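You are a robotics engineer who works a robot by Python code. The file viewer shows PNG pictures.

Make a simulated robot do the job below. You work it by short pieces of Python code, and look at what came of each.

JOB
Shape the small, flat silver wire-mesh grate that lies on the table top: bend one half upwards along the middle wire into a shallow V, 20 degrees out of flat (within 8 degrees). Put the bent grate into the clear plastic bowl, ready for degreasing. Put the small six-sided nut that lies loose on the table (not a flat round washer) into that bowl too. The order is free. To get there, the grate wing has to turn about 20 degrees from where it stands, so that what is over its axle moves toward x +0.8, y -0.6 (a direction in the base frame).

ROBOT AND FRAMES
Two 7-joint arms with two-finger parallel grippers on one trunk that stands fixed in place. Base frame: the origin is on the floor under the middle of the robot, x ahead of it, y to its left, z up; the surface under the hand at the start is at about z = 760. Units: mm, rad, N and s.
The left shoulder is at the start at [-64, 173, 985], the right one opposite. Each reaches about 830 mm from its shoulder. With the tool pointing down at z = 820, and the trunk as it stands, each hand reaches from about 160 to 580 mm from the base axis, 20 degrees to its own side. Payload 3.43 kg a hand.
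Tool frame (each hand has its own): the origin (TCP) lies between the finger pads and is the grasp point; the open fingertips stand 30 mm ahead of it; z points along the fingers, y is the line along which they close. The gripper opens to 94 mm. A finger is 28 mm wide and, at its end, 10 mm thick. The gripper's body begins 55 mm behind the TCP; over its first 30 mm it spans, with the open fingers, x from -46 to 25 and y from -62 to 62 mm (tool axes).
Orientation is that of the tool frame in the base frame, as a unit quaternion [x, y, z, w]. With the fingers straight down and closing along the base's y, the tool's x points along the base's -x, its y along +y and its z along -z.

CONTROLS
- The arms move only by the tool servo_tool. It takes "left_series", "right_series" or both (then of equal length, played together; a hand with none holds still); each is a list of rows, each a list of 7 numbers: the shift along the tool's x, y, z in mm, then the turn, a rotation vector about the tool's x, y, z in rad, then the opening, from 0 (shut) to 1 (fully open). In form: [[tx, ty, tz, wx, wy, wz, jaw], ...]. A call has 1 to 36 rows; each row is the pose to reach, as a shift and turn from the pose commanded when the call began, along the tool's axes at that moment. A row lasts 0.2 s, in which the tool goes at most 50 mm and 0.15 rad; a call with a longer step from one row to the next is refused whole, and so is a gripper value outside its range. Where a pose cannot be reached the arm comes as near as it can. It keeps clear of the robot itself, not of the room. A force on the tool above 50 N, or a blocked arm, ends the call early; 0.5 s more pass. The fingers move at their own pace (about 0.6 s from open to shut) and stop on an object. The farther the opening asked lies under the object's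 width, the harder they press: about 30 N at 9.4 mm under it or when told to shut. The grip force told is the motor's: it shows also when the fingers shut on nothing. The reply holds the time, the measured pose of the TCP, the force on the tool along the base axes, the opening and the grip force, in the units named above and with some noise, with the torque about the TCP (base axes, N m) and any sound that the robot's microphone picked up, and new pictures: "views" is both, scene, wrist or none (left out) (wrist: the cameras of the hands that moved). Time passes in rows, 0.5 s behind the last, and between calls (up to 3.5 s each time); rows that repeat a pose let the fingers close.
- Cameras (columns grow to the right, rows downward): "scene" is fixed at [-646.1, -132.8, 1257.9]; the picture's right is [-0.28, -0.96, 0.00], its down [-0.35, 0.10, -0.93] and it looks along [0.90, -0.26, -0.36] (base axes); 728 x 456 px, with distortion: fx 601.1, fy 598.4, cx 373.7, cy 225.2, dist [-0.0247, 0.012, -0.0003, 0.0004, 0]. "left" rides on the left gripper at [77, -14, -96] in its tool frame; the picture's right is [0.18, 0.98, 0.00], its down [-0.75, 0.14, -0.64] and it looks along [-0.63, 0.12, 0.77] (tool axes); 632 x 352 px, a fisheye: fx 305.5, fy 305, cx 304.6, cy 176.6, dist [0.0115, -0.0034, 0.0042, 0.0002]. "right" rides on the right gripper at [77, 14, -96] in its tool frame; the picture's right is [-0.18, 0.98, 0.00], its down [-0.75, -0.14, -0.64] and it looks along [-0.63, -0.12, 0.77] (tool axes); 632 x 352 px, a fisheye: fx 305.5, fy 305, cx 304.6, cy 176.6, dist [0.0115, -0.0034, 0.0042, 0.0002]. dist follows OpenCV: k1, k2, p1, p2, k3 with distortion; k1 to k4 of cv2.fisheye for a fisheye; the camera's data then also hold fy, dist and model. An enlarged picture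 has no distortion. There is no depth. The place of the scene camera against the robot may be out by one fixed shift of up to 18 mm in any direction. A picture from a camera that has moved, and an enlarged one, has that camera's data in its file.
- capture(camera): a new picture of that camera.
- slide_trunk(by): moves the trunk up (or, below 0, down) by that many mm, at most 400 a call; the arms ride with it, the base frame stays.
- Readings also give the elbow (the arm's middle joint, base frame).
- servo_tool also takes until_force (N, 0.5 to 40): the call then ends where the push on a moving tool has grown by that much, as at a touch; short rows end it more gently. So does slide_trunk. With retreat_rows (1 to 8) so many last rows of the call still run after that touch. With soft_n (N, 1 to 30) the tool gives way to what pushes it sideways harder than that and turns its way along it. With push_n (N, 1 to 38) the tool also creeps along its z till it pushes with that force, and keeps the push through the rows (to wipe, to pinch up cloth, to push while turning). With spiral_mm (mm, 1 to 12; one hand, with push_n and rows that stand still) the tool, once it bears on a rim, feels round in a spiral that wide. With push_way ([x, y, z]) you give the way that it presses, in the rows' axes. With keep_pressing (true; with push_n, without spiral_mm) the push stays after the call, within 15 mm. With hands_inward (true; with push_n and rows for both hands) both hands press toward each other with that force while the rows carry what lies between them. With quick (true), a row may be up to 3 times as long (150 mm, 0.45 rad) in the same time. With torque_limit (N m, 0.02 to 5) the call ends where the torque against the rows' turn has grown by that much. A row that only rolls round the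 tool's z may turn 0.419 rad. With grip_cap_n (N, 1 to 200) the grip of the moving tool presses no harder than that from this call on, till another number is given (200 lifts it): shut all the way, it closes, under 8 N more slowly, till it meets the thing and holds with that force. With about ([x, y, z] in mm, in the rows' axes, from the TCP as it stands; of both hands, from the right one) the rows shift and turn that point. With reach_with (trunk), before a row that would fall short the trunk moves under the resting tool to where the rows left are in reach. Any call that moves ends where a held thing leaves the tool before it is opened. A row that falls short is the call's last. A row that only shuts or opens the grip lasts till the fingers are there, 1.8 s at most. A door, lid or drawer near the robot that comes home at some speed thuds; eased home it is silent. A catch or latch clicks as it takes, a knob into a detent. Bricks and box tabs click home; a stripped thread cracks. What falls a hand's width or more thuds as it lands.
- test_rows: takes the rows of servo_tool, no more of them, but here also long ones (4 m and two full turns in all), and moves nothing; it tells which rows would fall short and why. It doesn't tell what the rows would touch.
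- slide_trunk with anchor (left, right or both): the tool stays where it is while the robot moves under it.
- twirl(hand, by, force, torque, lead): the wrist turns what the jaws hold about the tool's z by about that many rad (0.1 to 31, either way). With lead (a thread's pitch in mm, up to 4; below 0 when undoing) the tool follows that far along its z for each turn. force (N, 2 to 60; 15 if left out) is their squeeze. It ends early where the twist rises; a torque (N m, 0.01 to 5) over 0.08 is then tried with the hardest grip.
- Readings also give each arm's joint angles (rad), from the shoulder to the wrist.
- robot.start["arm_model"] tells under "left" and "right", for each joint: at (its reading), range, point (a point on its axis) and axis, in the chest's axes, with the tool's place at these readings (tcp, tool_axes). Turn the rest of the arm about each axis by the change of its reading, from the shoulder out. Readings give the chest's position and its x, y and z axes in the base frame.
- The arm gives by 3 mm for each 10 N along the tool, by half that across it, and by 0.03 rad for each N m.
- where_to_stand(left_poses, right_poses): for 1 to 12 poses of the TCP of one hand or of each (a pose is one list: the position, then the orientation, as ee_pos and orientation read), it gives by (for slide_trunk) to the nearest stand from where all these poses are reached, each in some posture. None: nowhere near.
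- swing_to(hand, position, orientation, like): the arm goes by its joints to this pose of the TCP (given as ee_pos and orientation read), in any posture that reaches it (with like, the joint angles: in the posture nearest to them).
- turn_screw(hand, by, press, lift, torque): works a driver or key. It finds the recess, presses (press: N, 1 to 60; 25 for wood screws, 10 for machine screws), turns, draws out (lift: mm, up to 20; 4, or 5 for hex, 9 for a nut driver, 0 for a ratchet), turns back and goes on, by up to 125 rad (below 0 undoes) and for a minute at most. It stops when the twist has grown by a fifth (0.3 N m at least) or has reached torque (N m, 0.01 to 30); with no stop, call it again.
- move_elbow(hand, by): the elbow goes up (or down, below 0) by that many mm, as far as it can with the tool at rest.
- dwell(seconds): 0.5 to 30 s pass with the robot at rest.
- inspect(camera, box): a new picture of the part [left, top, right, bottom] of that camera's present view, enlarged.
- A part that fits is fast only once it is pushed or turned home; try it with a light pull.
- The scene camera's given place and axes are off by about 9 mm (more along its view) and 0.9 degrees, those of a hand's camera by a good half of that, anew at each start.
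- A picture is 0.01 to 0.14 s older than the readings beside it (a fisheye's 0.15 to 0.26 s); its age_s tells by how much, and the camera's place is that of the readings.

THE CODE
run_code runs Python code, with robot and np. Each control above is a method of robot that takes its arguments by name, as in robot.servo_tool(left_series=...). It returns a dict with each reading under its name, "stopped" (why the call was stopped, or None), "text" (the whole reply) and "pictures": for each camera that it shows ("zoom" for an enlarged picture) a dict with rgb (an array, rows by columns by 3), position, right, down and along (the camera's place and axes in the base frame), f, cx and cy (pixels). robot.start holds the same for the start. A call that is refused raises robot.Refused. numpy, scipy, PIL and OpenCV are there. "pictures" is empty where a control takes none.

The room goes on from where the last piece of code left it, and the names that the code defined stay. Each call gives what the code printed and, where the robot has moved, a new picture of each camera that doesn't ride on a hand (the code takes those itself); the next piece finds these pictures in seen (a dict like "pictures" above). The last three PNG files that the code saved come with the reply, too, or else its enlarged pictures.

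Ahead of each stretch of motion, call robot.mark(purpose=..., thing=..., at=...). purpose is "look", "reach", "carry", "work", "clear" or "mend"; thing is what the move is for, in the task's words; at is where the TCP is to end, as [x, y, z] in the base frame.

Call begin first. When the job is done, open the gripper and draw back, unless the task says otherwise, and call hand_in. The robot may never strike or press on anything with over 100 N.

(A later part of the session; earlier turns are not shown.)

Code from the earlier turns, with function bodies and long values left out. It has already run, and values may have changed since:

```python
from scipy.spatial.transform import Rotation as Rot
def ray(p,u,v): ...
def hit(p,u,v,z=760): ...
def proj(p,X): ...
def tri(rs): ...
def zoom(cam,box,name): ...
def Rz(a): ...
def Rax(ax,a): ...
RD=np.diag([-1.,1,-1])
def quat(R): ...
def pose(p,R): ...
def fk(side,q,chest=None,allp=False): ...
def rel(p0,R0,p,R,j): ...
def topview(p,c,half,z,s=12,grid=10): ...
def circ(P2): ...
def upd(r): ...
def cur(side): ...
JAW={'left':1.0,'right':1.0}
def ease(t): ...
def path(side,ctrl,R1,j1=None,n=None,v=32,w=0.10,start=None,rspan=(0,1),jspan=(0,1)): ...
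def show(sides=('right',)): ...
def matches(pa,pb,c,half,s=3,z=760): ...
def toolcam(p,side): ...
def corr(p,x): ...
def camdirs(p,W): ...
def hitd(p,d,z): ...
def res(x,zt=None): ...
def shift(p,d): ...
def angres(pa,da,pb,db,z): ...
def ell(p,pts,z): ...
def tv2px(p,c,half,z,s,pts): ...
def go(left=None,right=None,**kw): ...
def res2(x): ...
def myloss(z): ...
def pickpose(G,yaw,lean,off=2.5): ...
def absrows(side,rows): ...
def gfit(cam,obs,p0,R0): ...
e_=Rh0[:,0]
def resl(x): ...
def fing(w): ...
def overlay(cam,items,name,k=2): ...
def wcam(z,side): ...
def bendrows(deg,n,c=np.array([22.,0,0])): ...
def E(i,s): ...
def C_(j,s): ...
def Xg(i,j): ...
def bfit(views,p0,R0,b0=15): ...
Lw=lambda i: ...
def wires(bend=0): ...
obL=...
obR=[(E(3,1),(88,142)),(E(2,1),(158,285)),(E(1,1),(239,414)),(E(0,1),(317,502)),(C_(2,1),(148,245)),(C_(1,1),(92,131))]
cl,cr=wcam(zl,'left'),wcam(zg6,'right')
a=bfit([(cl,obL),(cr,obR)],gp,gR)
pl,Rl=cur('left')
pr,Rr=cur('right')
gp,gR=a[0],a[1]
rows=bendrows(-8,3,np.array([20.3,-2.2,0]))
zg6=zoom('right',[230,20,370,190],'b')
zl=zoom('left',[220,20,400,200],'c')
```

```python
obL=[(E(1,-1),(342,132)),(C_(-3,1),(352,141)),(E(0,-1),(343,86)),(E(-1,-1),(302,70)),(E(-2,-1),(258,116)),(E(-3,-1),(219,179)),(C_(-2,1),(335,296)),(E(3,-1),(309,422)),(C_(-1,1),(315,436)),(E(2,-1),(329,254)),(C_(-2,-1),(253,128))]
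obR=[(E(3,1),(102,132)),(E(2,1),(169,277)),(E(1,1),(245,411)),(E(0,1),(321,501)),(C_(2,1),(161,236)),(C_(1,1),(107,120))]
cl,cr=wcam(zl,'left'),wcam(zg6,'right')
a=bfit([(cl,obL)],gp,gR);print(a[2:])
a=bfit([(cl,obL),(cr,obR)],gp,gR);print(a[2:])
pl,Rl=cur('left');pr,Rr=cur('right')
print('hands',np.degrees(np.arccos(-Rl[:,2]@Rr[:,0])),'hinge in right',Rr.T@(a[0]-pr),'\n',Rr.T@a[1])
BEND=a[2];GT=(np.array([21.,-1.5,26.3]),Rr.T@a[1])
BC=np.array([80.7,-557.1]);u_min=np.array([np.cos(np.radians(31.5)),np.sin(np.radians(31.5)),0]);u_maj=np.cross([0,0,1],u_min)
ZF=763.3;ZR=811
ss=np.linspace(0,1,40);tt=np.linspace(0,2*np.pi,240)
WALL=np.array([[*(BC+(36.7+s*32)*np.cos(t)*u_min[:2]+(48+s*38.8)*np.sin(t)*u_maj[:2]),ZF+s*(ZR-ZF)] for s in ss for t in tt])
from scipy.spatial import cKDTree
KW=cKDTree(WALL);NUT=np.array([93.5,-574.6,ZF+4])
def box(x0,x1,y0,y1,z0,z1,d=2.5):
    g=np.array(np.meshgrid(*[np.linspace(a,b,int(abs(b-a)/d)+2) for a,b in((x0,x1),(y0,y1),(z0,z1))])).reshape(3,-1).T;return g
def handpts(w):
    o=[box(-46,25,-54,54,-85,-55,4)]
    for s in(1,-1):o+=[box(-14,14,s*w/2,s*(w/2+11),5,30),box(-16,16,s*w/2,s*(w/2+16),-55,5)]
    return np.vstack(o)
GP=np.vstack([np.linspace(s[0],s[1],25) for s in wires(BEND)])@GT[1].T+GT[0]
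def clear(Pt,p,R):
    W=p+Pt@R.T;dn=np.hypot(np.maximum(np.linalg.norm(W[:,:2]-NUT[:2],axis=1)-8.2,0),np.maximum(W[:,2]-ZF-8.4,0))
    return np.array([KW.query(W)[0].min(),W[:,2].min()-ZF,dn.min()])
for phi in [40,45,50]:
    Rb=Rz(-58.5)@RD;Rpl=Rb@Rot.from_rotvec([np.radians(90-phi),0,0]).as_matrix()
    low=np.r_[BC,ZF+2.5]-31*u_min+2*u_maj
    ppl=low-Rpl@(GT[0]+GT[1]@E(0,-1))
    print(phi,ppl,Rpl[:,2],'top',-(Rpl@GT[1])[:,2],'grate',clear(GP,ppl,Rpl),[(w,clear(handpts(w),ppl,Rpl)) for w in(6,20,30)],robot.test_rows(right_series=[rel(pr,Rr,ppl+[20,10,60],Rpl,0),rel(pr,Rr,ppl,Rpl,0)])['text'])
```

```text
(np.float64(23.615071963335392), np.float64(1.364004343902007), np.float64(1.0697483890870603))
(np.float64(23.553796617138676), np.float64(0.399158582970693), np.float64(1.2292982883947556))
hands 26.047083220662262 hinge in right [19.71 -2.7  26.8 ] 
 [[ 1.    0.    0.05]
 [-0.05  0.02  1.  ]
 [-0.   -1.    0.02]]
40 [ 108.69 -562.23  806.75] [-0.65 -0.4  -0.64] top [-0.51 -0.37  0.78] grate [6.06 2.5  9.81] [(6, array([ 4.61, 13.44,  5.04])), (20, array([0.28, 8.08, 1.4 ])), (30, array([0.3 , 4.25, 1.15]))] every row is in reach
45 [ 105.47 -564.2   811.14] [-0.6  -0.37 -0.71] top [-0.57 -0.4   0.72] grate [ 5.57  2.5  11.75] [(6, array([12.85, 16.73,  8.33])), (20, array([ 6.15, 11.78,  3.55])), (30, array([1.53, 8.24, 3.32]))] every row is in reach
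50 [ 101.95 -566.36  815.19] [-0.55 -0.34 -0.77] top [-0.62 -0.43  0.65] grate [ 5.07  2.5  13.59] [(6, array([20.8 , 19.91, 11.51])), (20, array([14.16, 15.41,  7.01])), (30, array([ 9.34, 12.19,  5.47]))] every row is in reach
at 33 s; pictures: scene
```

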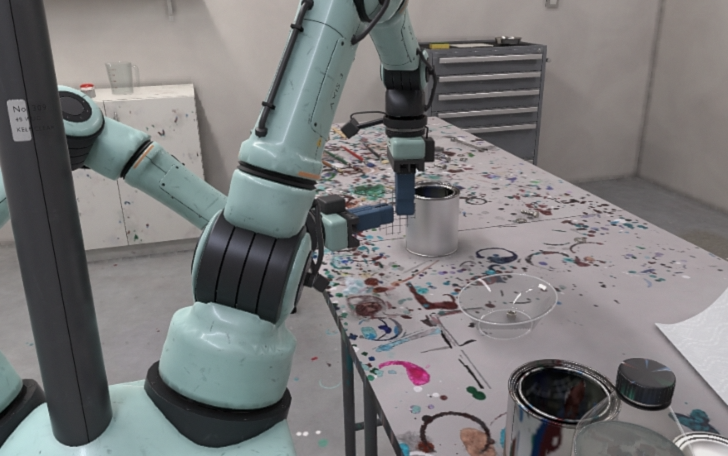

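```python
phi=47
Rpl=Rz(-58.5)@RD@Rot.from_rotvec([np.radians(90-phi),0,0]).as_matrix()
low=np.r_[BC,ZF+1.5]-32*u_min+3*u_maj
ppl=low-Rpl@(GT[0]+GT[1]@E(0,-1))
rowsR=path('right',[[175,-515,945],ppl+[12,6,100],ppl],Rpl,0.0,n=14,rspan=(0.0,0.85))
HP=handpts(6)
for p,R,j in absrows('right',rowsR): print(p,clear(GP,p,R),clear(HP,p,R))
print(max(np.linalg.norm(np.diff(np.array(rowsR)[:,3:6],axis=0),axis=1)))
tl=pl+115*e_+[0,0,8]
JAW['left']=0.35
rowsL=[[0,0,0,0,0,0,0.35]]+path('left',[pl+70*e_,tl],Rl,1.0,n=5,jspan=(0.35,1))
print(robot.test_rows(left_series=rowsL)['text'])
robot.mark(purpose='clear',thing='grate wing',at=[float(x) for x in tl])
r=go(left=rowsL);show()
print(robot.test_rows(right_series=rowsR)['text'])
zg6=zoom('right',[230,20,370,190],'b')
zl=zoom('left',[250,0,380,130],'c')
```

```text
[ 240.83 -449.84  932.76] [137.38 103.1  209.55] [138.72 139.18 210.7 ]
[ 233.56 -456.93  933.81] [127.9  104.06 200.09] [131.98 139.62 203.26]
[ 222.26 -467.73  934.75] [113.04 105.07 185.71] [122.39 139.71 192.11]
[ 207.58 -481.36  934.58] [ 93.17 105.38 166.18] [111.61 138.65 178.31]
[ 190.32 -496.83  932.08] [ 72.4  104.   143.36] [101.3  135.39 162.81]
[ 171.58 -512.97  925.94] [ 54.58  99.75 119.45] [ 88.52 128.76 146.25]
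[ 152.89 -528.36  915.05] [46.45 91.52 96.13] [ 70.95 117.77 127.15]
[ 136.13 -541.52  899.23] [53.48 79.05 75.03] [ 56.34 102.24 103.24]
[ 122.89 -551.38  879.85] [57.95 63.46 56.97] [48.2  83.54 78.99]
[ 113.68 -557.88  859.47] [41.72 47.   41.35] [39.87 64.09 56.61]
[ 107.94 -561.66  840.66] [24.91 30.36 29.6 ] [30.92 45.88 37.48]
[ 104.73 -563.62  825.46] [13.35 15.15 19.74] [23.68 30.67 22.27]
[ 103.18 -564.48  815.41] [ 6.29  5.11 14.51] [18.39 20.62 12.22]
[ 102.72 -564.71  811.8 ] [ 3.88  1.5  12.49] [16.42 17.02  8.62]
0.13009554727701209
every row is in reach
t 34.8 stopped None ["left joints allow a turn about the tool's z of: [3.491, -5.411]"]
left [206.1, -280.8, 914.2] [0.431, 0.562, -0.429, 0.561] F [0.1, 0.1, 0.0] M [-0.05, 0.01, -0.04] w 94.1 0.1 q [-0.367, 0.976, 0.466, 2.206, -0.52, -1.047, -0.585] el [221.3, 115.3, 1127.4]
right [242.8, -445.9, 931.7] [0.77, 0.638, -0.002, -0.001] F [-0.1, -0.4, 0.4] M [0.01, -0.02, 0.04] w 5.7 29.7 q [0.304, 0.014, -0.293, 1.813, -0.229, 0.997, 1.229] el [14.2, -303.6, 1270.7]
every row is in reach
b (632, 632, 3) {'position': array([ 271.6, -373.7, 1028.6]), 'right': array([ 0.93, -0.36, -0.  ]), 'down': array([-0.28, -0.71,  0.64]), 'along': array([-0.23, -0.6 , -0.77]), 'f': 1020.6, 'cx': 333.6, 'cy': 586.2, 'age_s': 0.207}
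c (632, 632, 3) {'position': array([ 168.3, -190.2,  837.4]), 'right': array([ 0.95,  0.26, -0.18]), 'down': array([-0.03,  0.65,  0.76]), 'along': array([ 0.31, -0.71,  0.63]), 'f': 1234.4, 'cx': 266.2, 'cy': 822.1, 'age_s': 0.164}
at 35 s; pictures: scene, b.png, c.png
```

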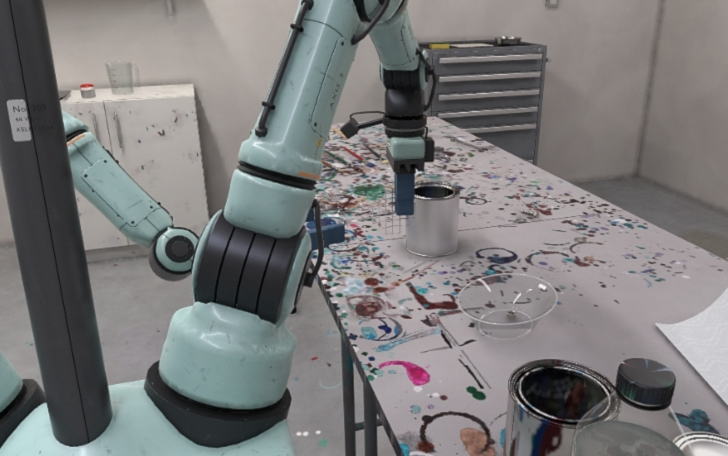

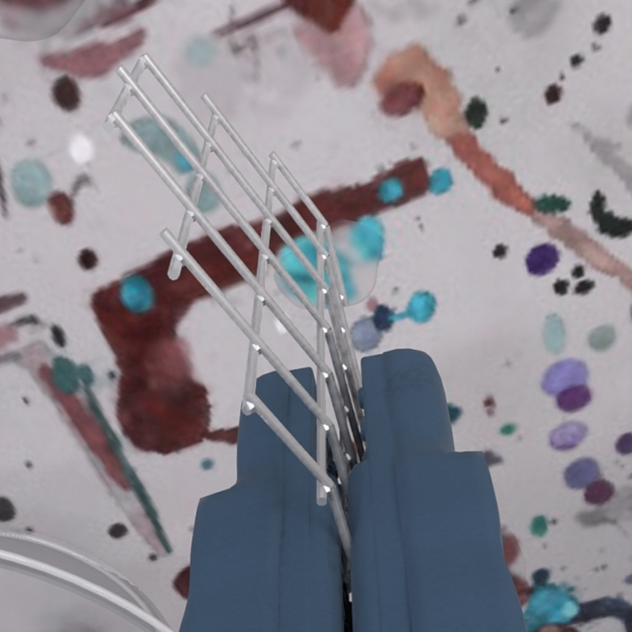

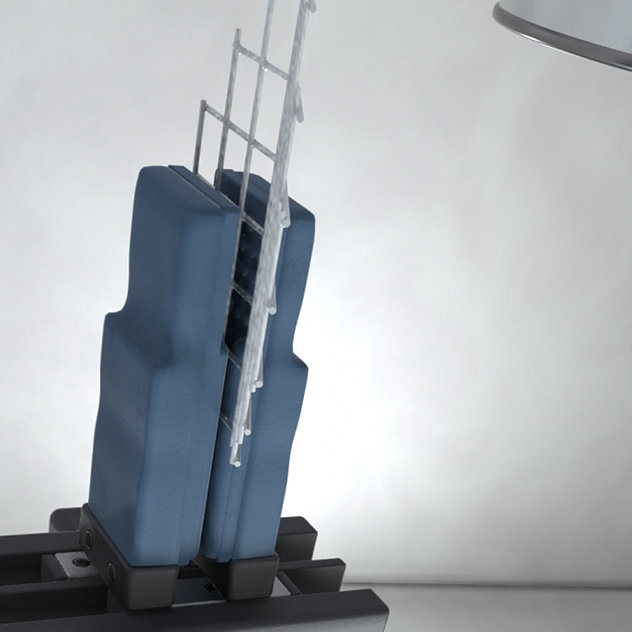

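```python
rowsR=path('right',[[175,-515,945],ppl+[12,6,100],ppl],Rpl,0.0,n=14,rspan=(0.0,0.85))
robot.mark(purpose='carry',thing='bent grate',at=[float(x) for x in ppl])
r=go(right=rowsR);print(ppl)
zg6=zoom('right',[190,10,440,220],'b')
zs=zoom('scene',[440,250,580,345],'a')
```

```text
t 38.2 stopped None ["right joints allow a turn about the tool's z of: [3.491, -4.014]"]
right [101.8, -564.3, 812.8] [0.456, 0.812, -0.318, -0.181] F [0.2, 0.4, 3.4] M [-0.01, 0.1, -0.02] w 5.7 30.2 q [0.435, 0.41, -0.454, 1.857, -0.887, 0.939, 0.866] el [107.9, -347.3, 1199.3]
[ 102.72 -564.71  811.8 ]
b (632, 632, 3) {'position': array([ 129.1, -459.5,  875.3]), 'right': array([ 0.71,  0.22, -0.67]), 'down': array([ 0.68, -0.47,  0.56]), 'along': array([-0.19, -0.85, -0.48]), 'f': 652.2, 'cx': 285.9, 'cy': 479.0, 'age_s': 0.209}
a (453, 728, 3) {'position': array([-646.1, -132.8, 1257.9]), 'right': array([-0.28, -0.96,  0.  ]), 'down': array([-0.35,  0.1 , -0.93]), 'along': array([ 0.9 , -0.26, -0.36]), 'f': 2843.6, 'cx': -282.5, 'cy': -118.2, 'age_s': 0.079}
at 38 s; pictures: scene, b.png, a.png
```

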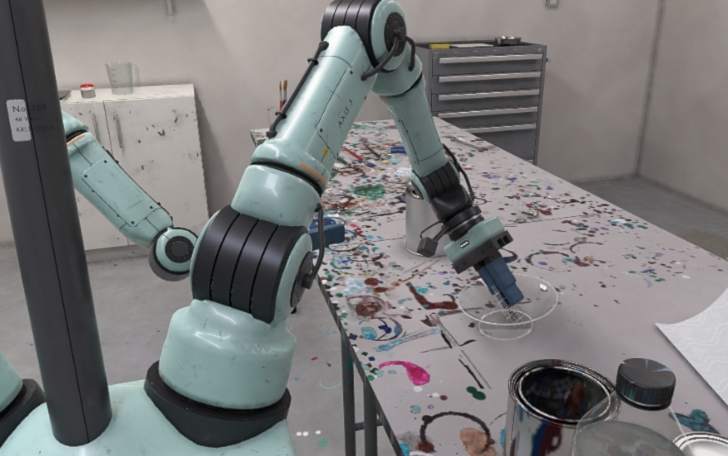

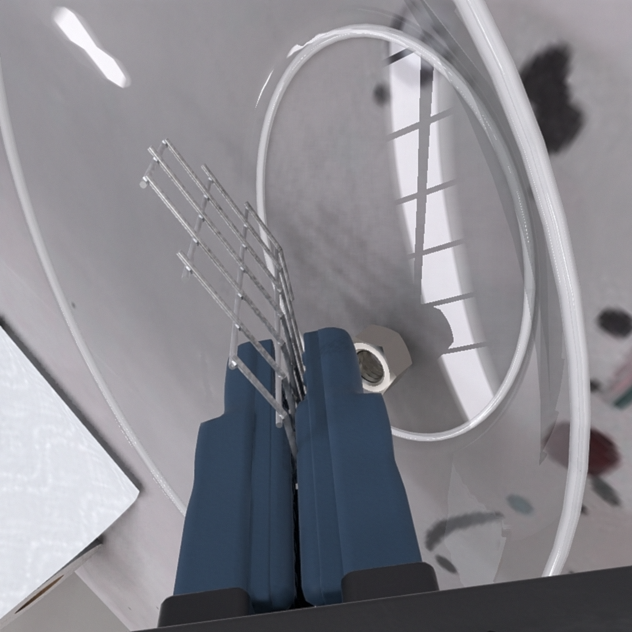

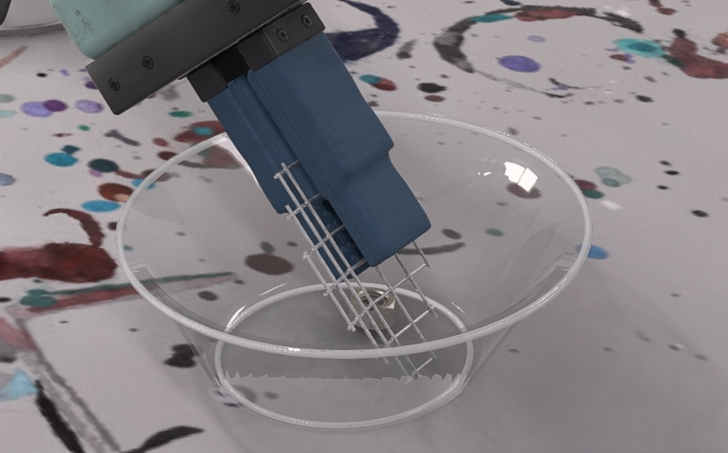

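```python
pr,Rr=cur('right')
rows=[[0,0,0,0,0,0,0.14],[0,0,0,0,0,0,0.23]]+[[0,0,float(-62*ease(k/7)),0,0,0,0.23] for k in range(1,8)]
HP=handpts(22)
for p,R,j in absrows('right',rows)[1::2]: print(clear(HP,p,R))
robot.mark(purpose='clear',thing='bent grate',at=[float(x) for x in pr-62*Rr[:,2]])
r=go(right=rows)
zg6=zoom('right',[190,10,440,220],'b')
zs=zoom('scene',[440,250,580,345],'a')
```

```text
[10.   12.49  4.13]
[ 9.98 21.5  15.54]
[10.   40.04 40.68]
[15.33 55.39 61.61]
t 40.6 stopped None ["right joints allow a turn about the tool's z of: [3.491, -3.84]"]
right [138.5, -543.4, 857.0] [0.454, 0.812, -0.319, -0.182] F [0.0, -0.4, -0.8] M [-0.01, 0.03, -0.01] w 21.5 0.0 q [0.34, 0.335, -0.419, 1.81, -0.843, 1.112, 0.84] el [99.6, -329.6, 1218.5]
b (632, 632, 3) {'position': array([ 164.8, -438.4,  918.8]), 'right': array([ 0.71,  0.22, -0.67]), 'down': array([ 0.68, -0.47,  0.56]), 'along': array([-0.19, -0.85, -0.48]), 'f': 652.2, 'cx': 285.9, 'cy': 479.0, 'age_s': 0.216}
a (453, 728, 3) {'position': array([-646.1, -132.8, 1257.9]), 'right': array([-0.28, -0.96,  0.  ]), 'down': array([-0.35,  0.1 , -0.93]), 'along': array([ 0.9 , -0.26, -0.36]), 'f': 2843.6, 'cx': -282.5, 'cy': -118.2, 'age_s': 0.085}
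at 41 s; pictures: scene, b.png, a.png
```

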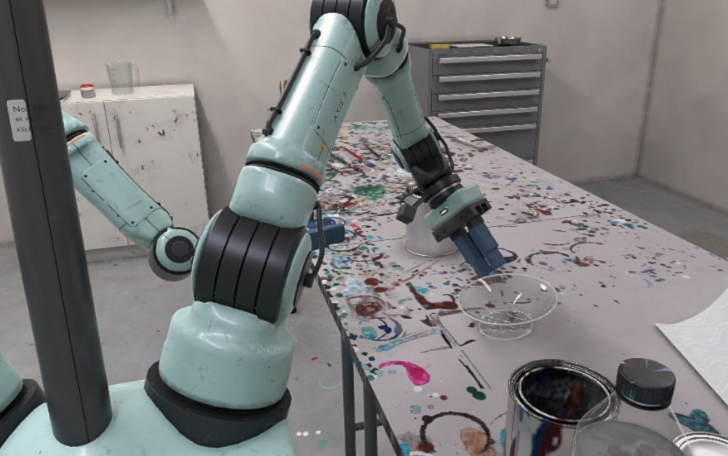

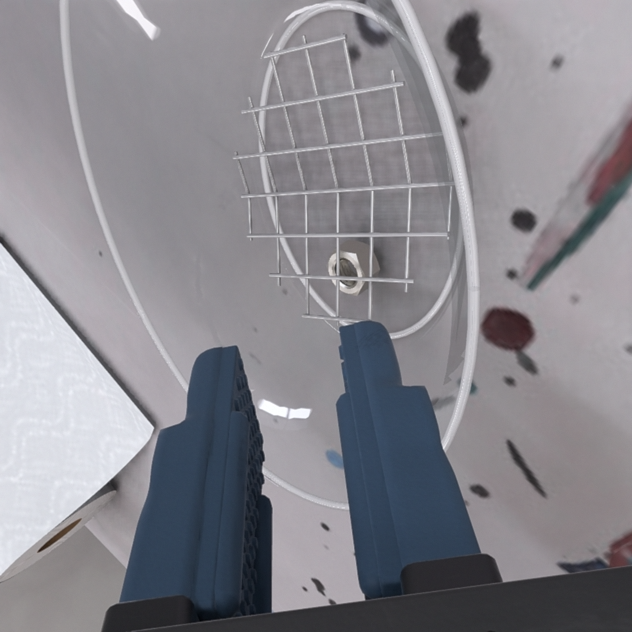

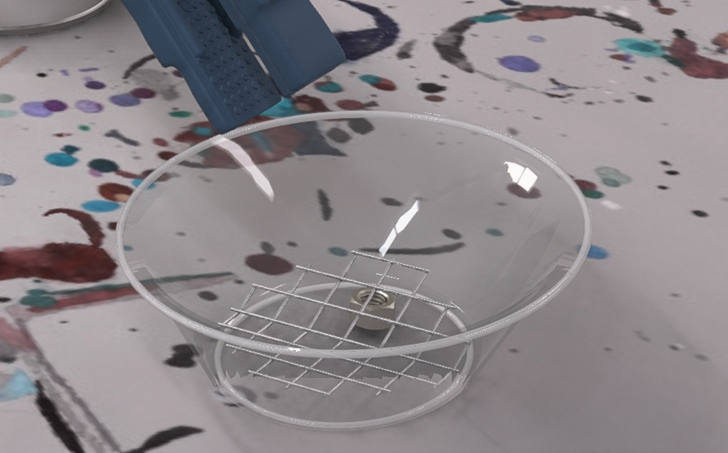

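```python
obF=[(E(3,-1),(265,57)),(E(3,1),(346,38)),(E(2,-1),(242,112)),(E(2,1),(403,85)),(E(1,-1),(234,158)),(E(0,-1),(241,197)),(E(-1,-1),(247,237)),(E(-1,1),(450,235)),(E(-2,-1),(269,275)),(E(-2,1),(414,282)),(E(-3,-1),(302,316)),(C_(2,1),(393,70)),(C_(-2,1),(249,97)),(C_(2,-1),(408,291)),(C_(0,1),(304,36))]
cr=wcam(zg6,'right')
a=bfit([(cr,obF)],np.r_[BC,770],Rz(-58.5)@RD);print(a[0],a[2:])
obS=[(E(-3,1),(351,252)),(E(-3,-1),(430,272)),(E(-2,1),(294,266)),(E(-2,-1),(461,309)),(E(-1,1),(252,285)),(E(0,1),(232,308)),(E(1,1),(219,324)),(E(3,1),(249,370)),(E(3,-1),(331,393)),(E(2,-1),(391,392))]
a=bfit([(cr,obF),(dict(zs,position=zs['position']+[-19,8,0]),obS)],a[0],a[1]);print(a[0],a[2:])
pr,Rr=cur('right')
tgt=pr-40*Rr[:,2]+[0,0,75]
rows=path('right',[pr-40*Rr[:,2]+[0,0,15],tgt],Rr,1.0,n=5,jspan=(0.7,1))
print(robot.test_rows(right_series=rows)['text'])
robot.mark(purpose='clear',thing='clear plastic bowl',at=[float(x) for x in tgt])
r=go(right=rows)
zs2=zoom('scene',[440,250,580,345],'a')
```

```text
[  78.39 -555.22  770.35] (np.float64(23.12017125242152), np.float64(1.3178403587904044), np.float64(0.7881292515890786))
[  78.55 -555.04  770.71] (np.float64(22.899589050877974), np.float64(1.6349500686797005), np.float64(1.7737508338019627))
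every row is in reach
t 42.2 stopped None ["right joints allow a turn about the tool's z of: [2.269, -3.665]"]
right [161.7, -528.0, 962.3] [0.455, 0.813, -0.318, -0.179] F [0.1, -0.4, 0.0] M [0.0, -0.03, -0.02] w 94.0 0.0 q [0.23, 0.159, -0.384, 1.702, -0.826, 1.405, 0.726] el [57.7, -312.1, 1250.9]
a (453, 728, 3) {'position': array([-646.1, -132.8, 1257.9]), 'right': array([-0.28, -0.96,  0.  ]), 'down': array([-0.35,  0.1 , -0.93]), 'along': array([ 0.9 , -0.26, -0.36]), 'f': 2843.6, 'cx': -282.5, 'cy': -118.2, 'age_s': 0.079}
at 42 s; pictures: scene, a.png
```

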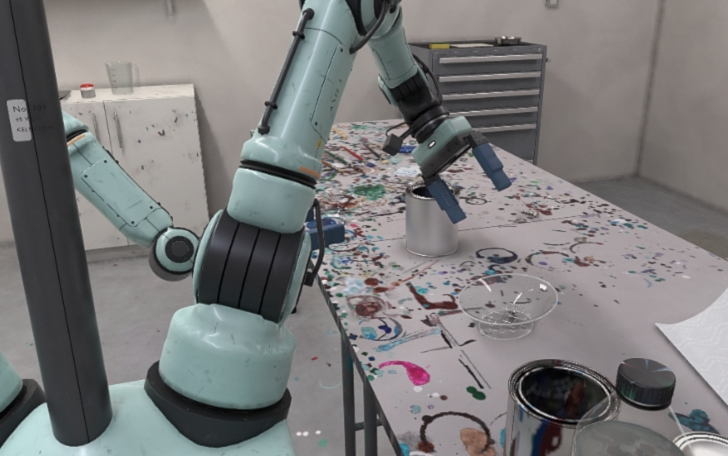

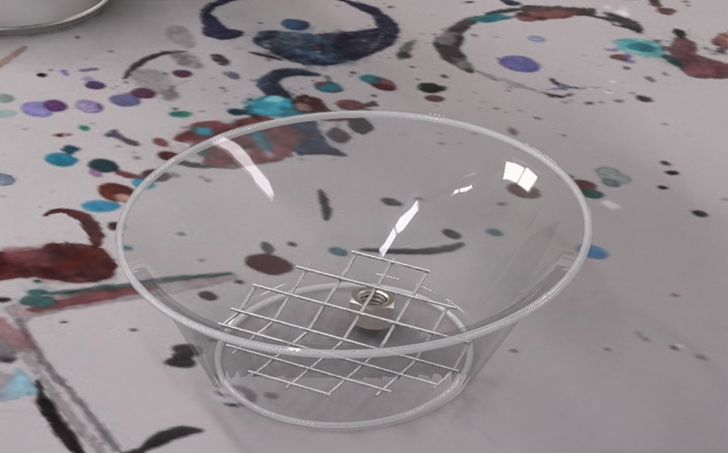

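Request:
hand_in()

```text
Handed in.
```

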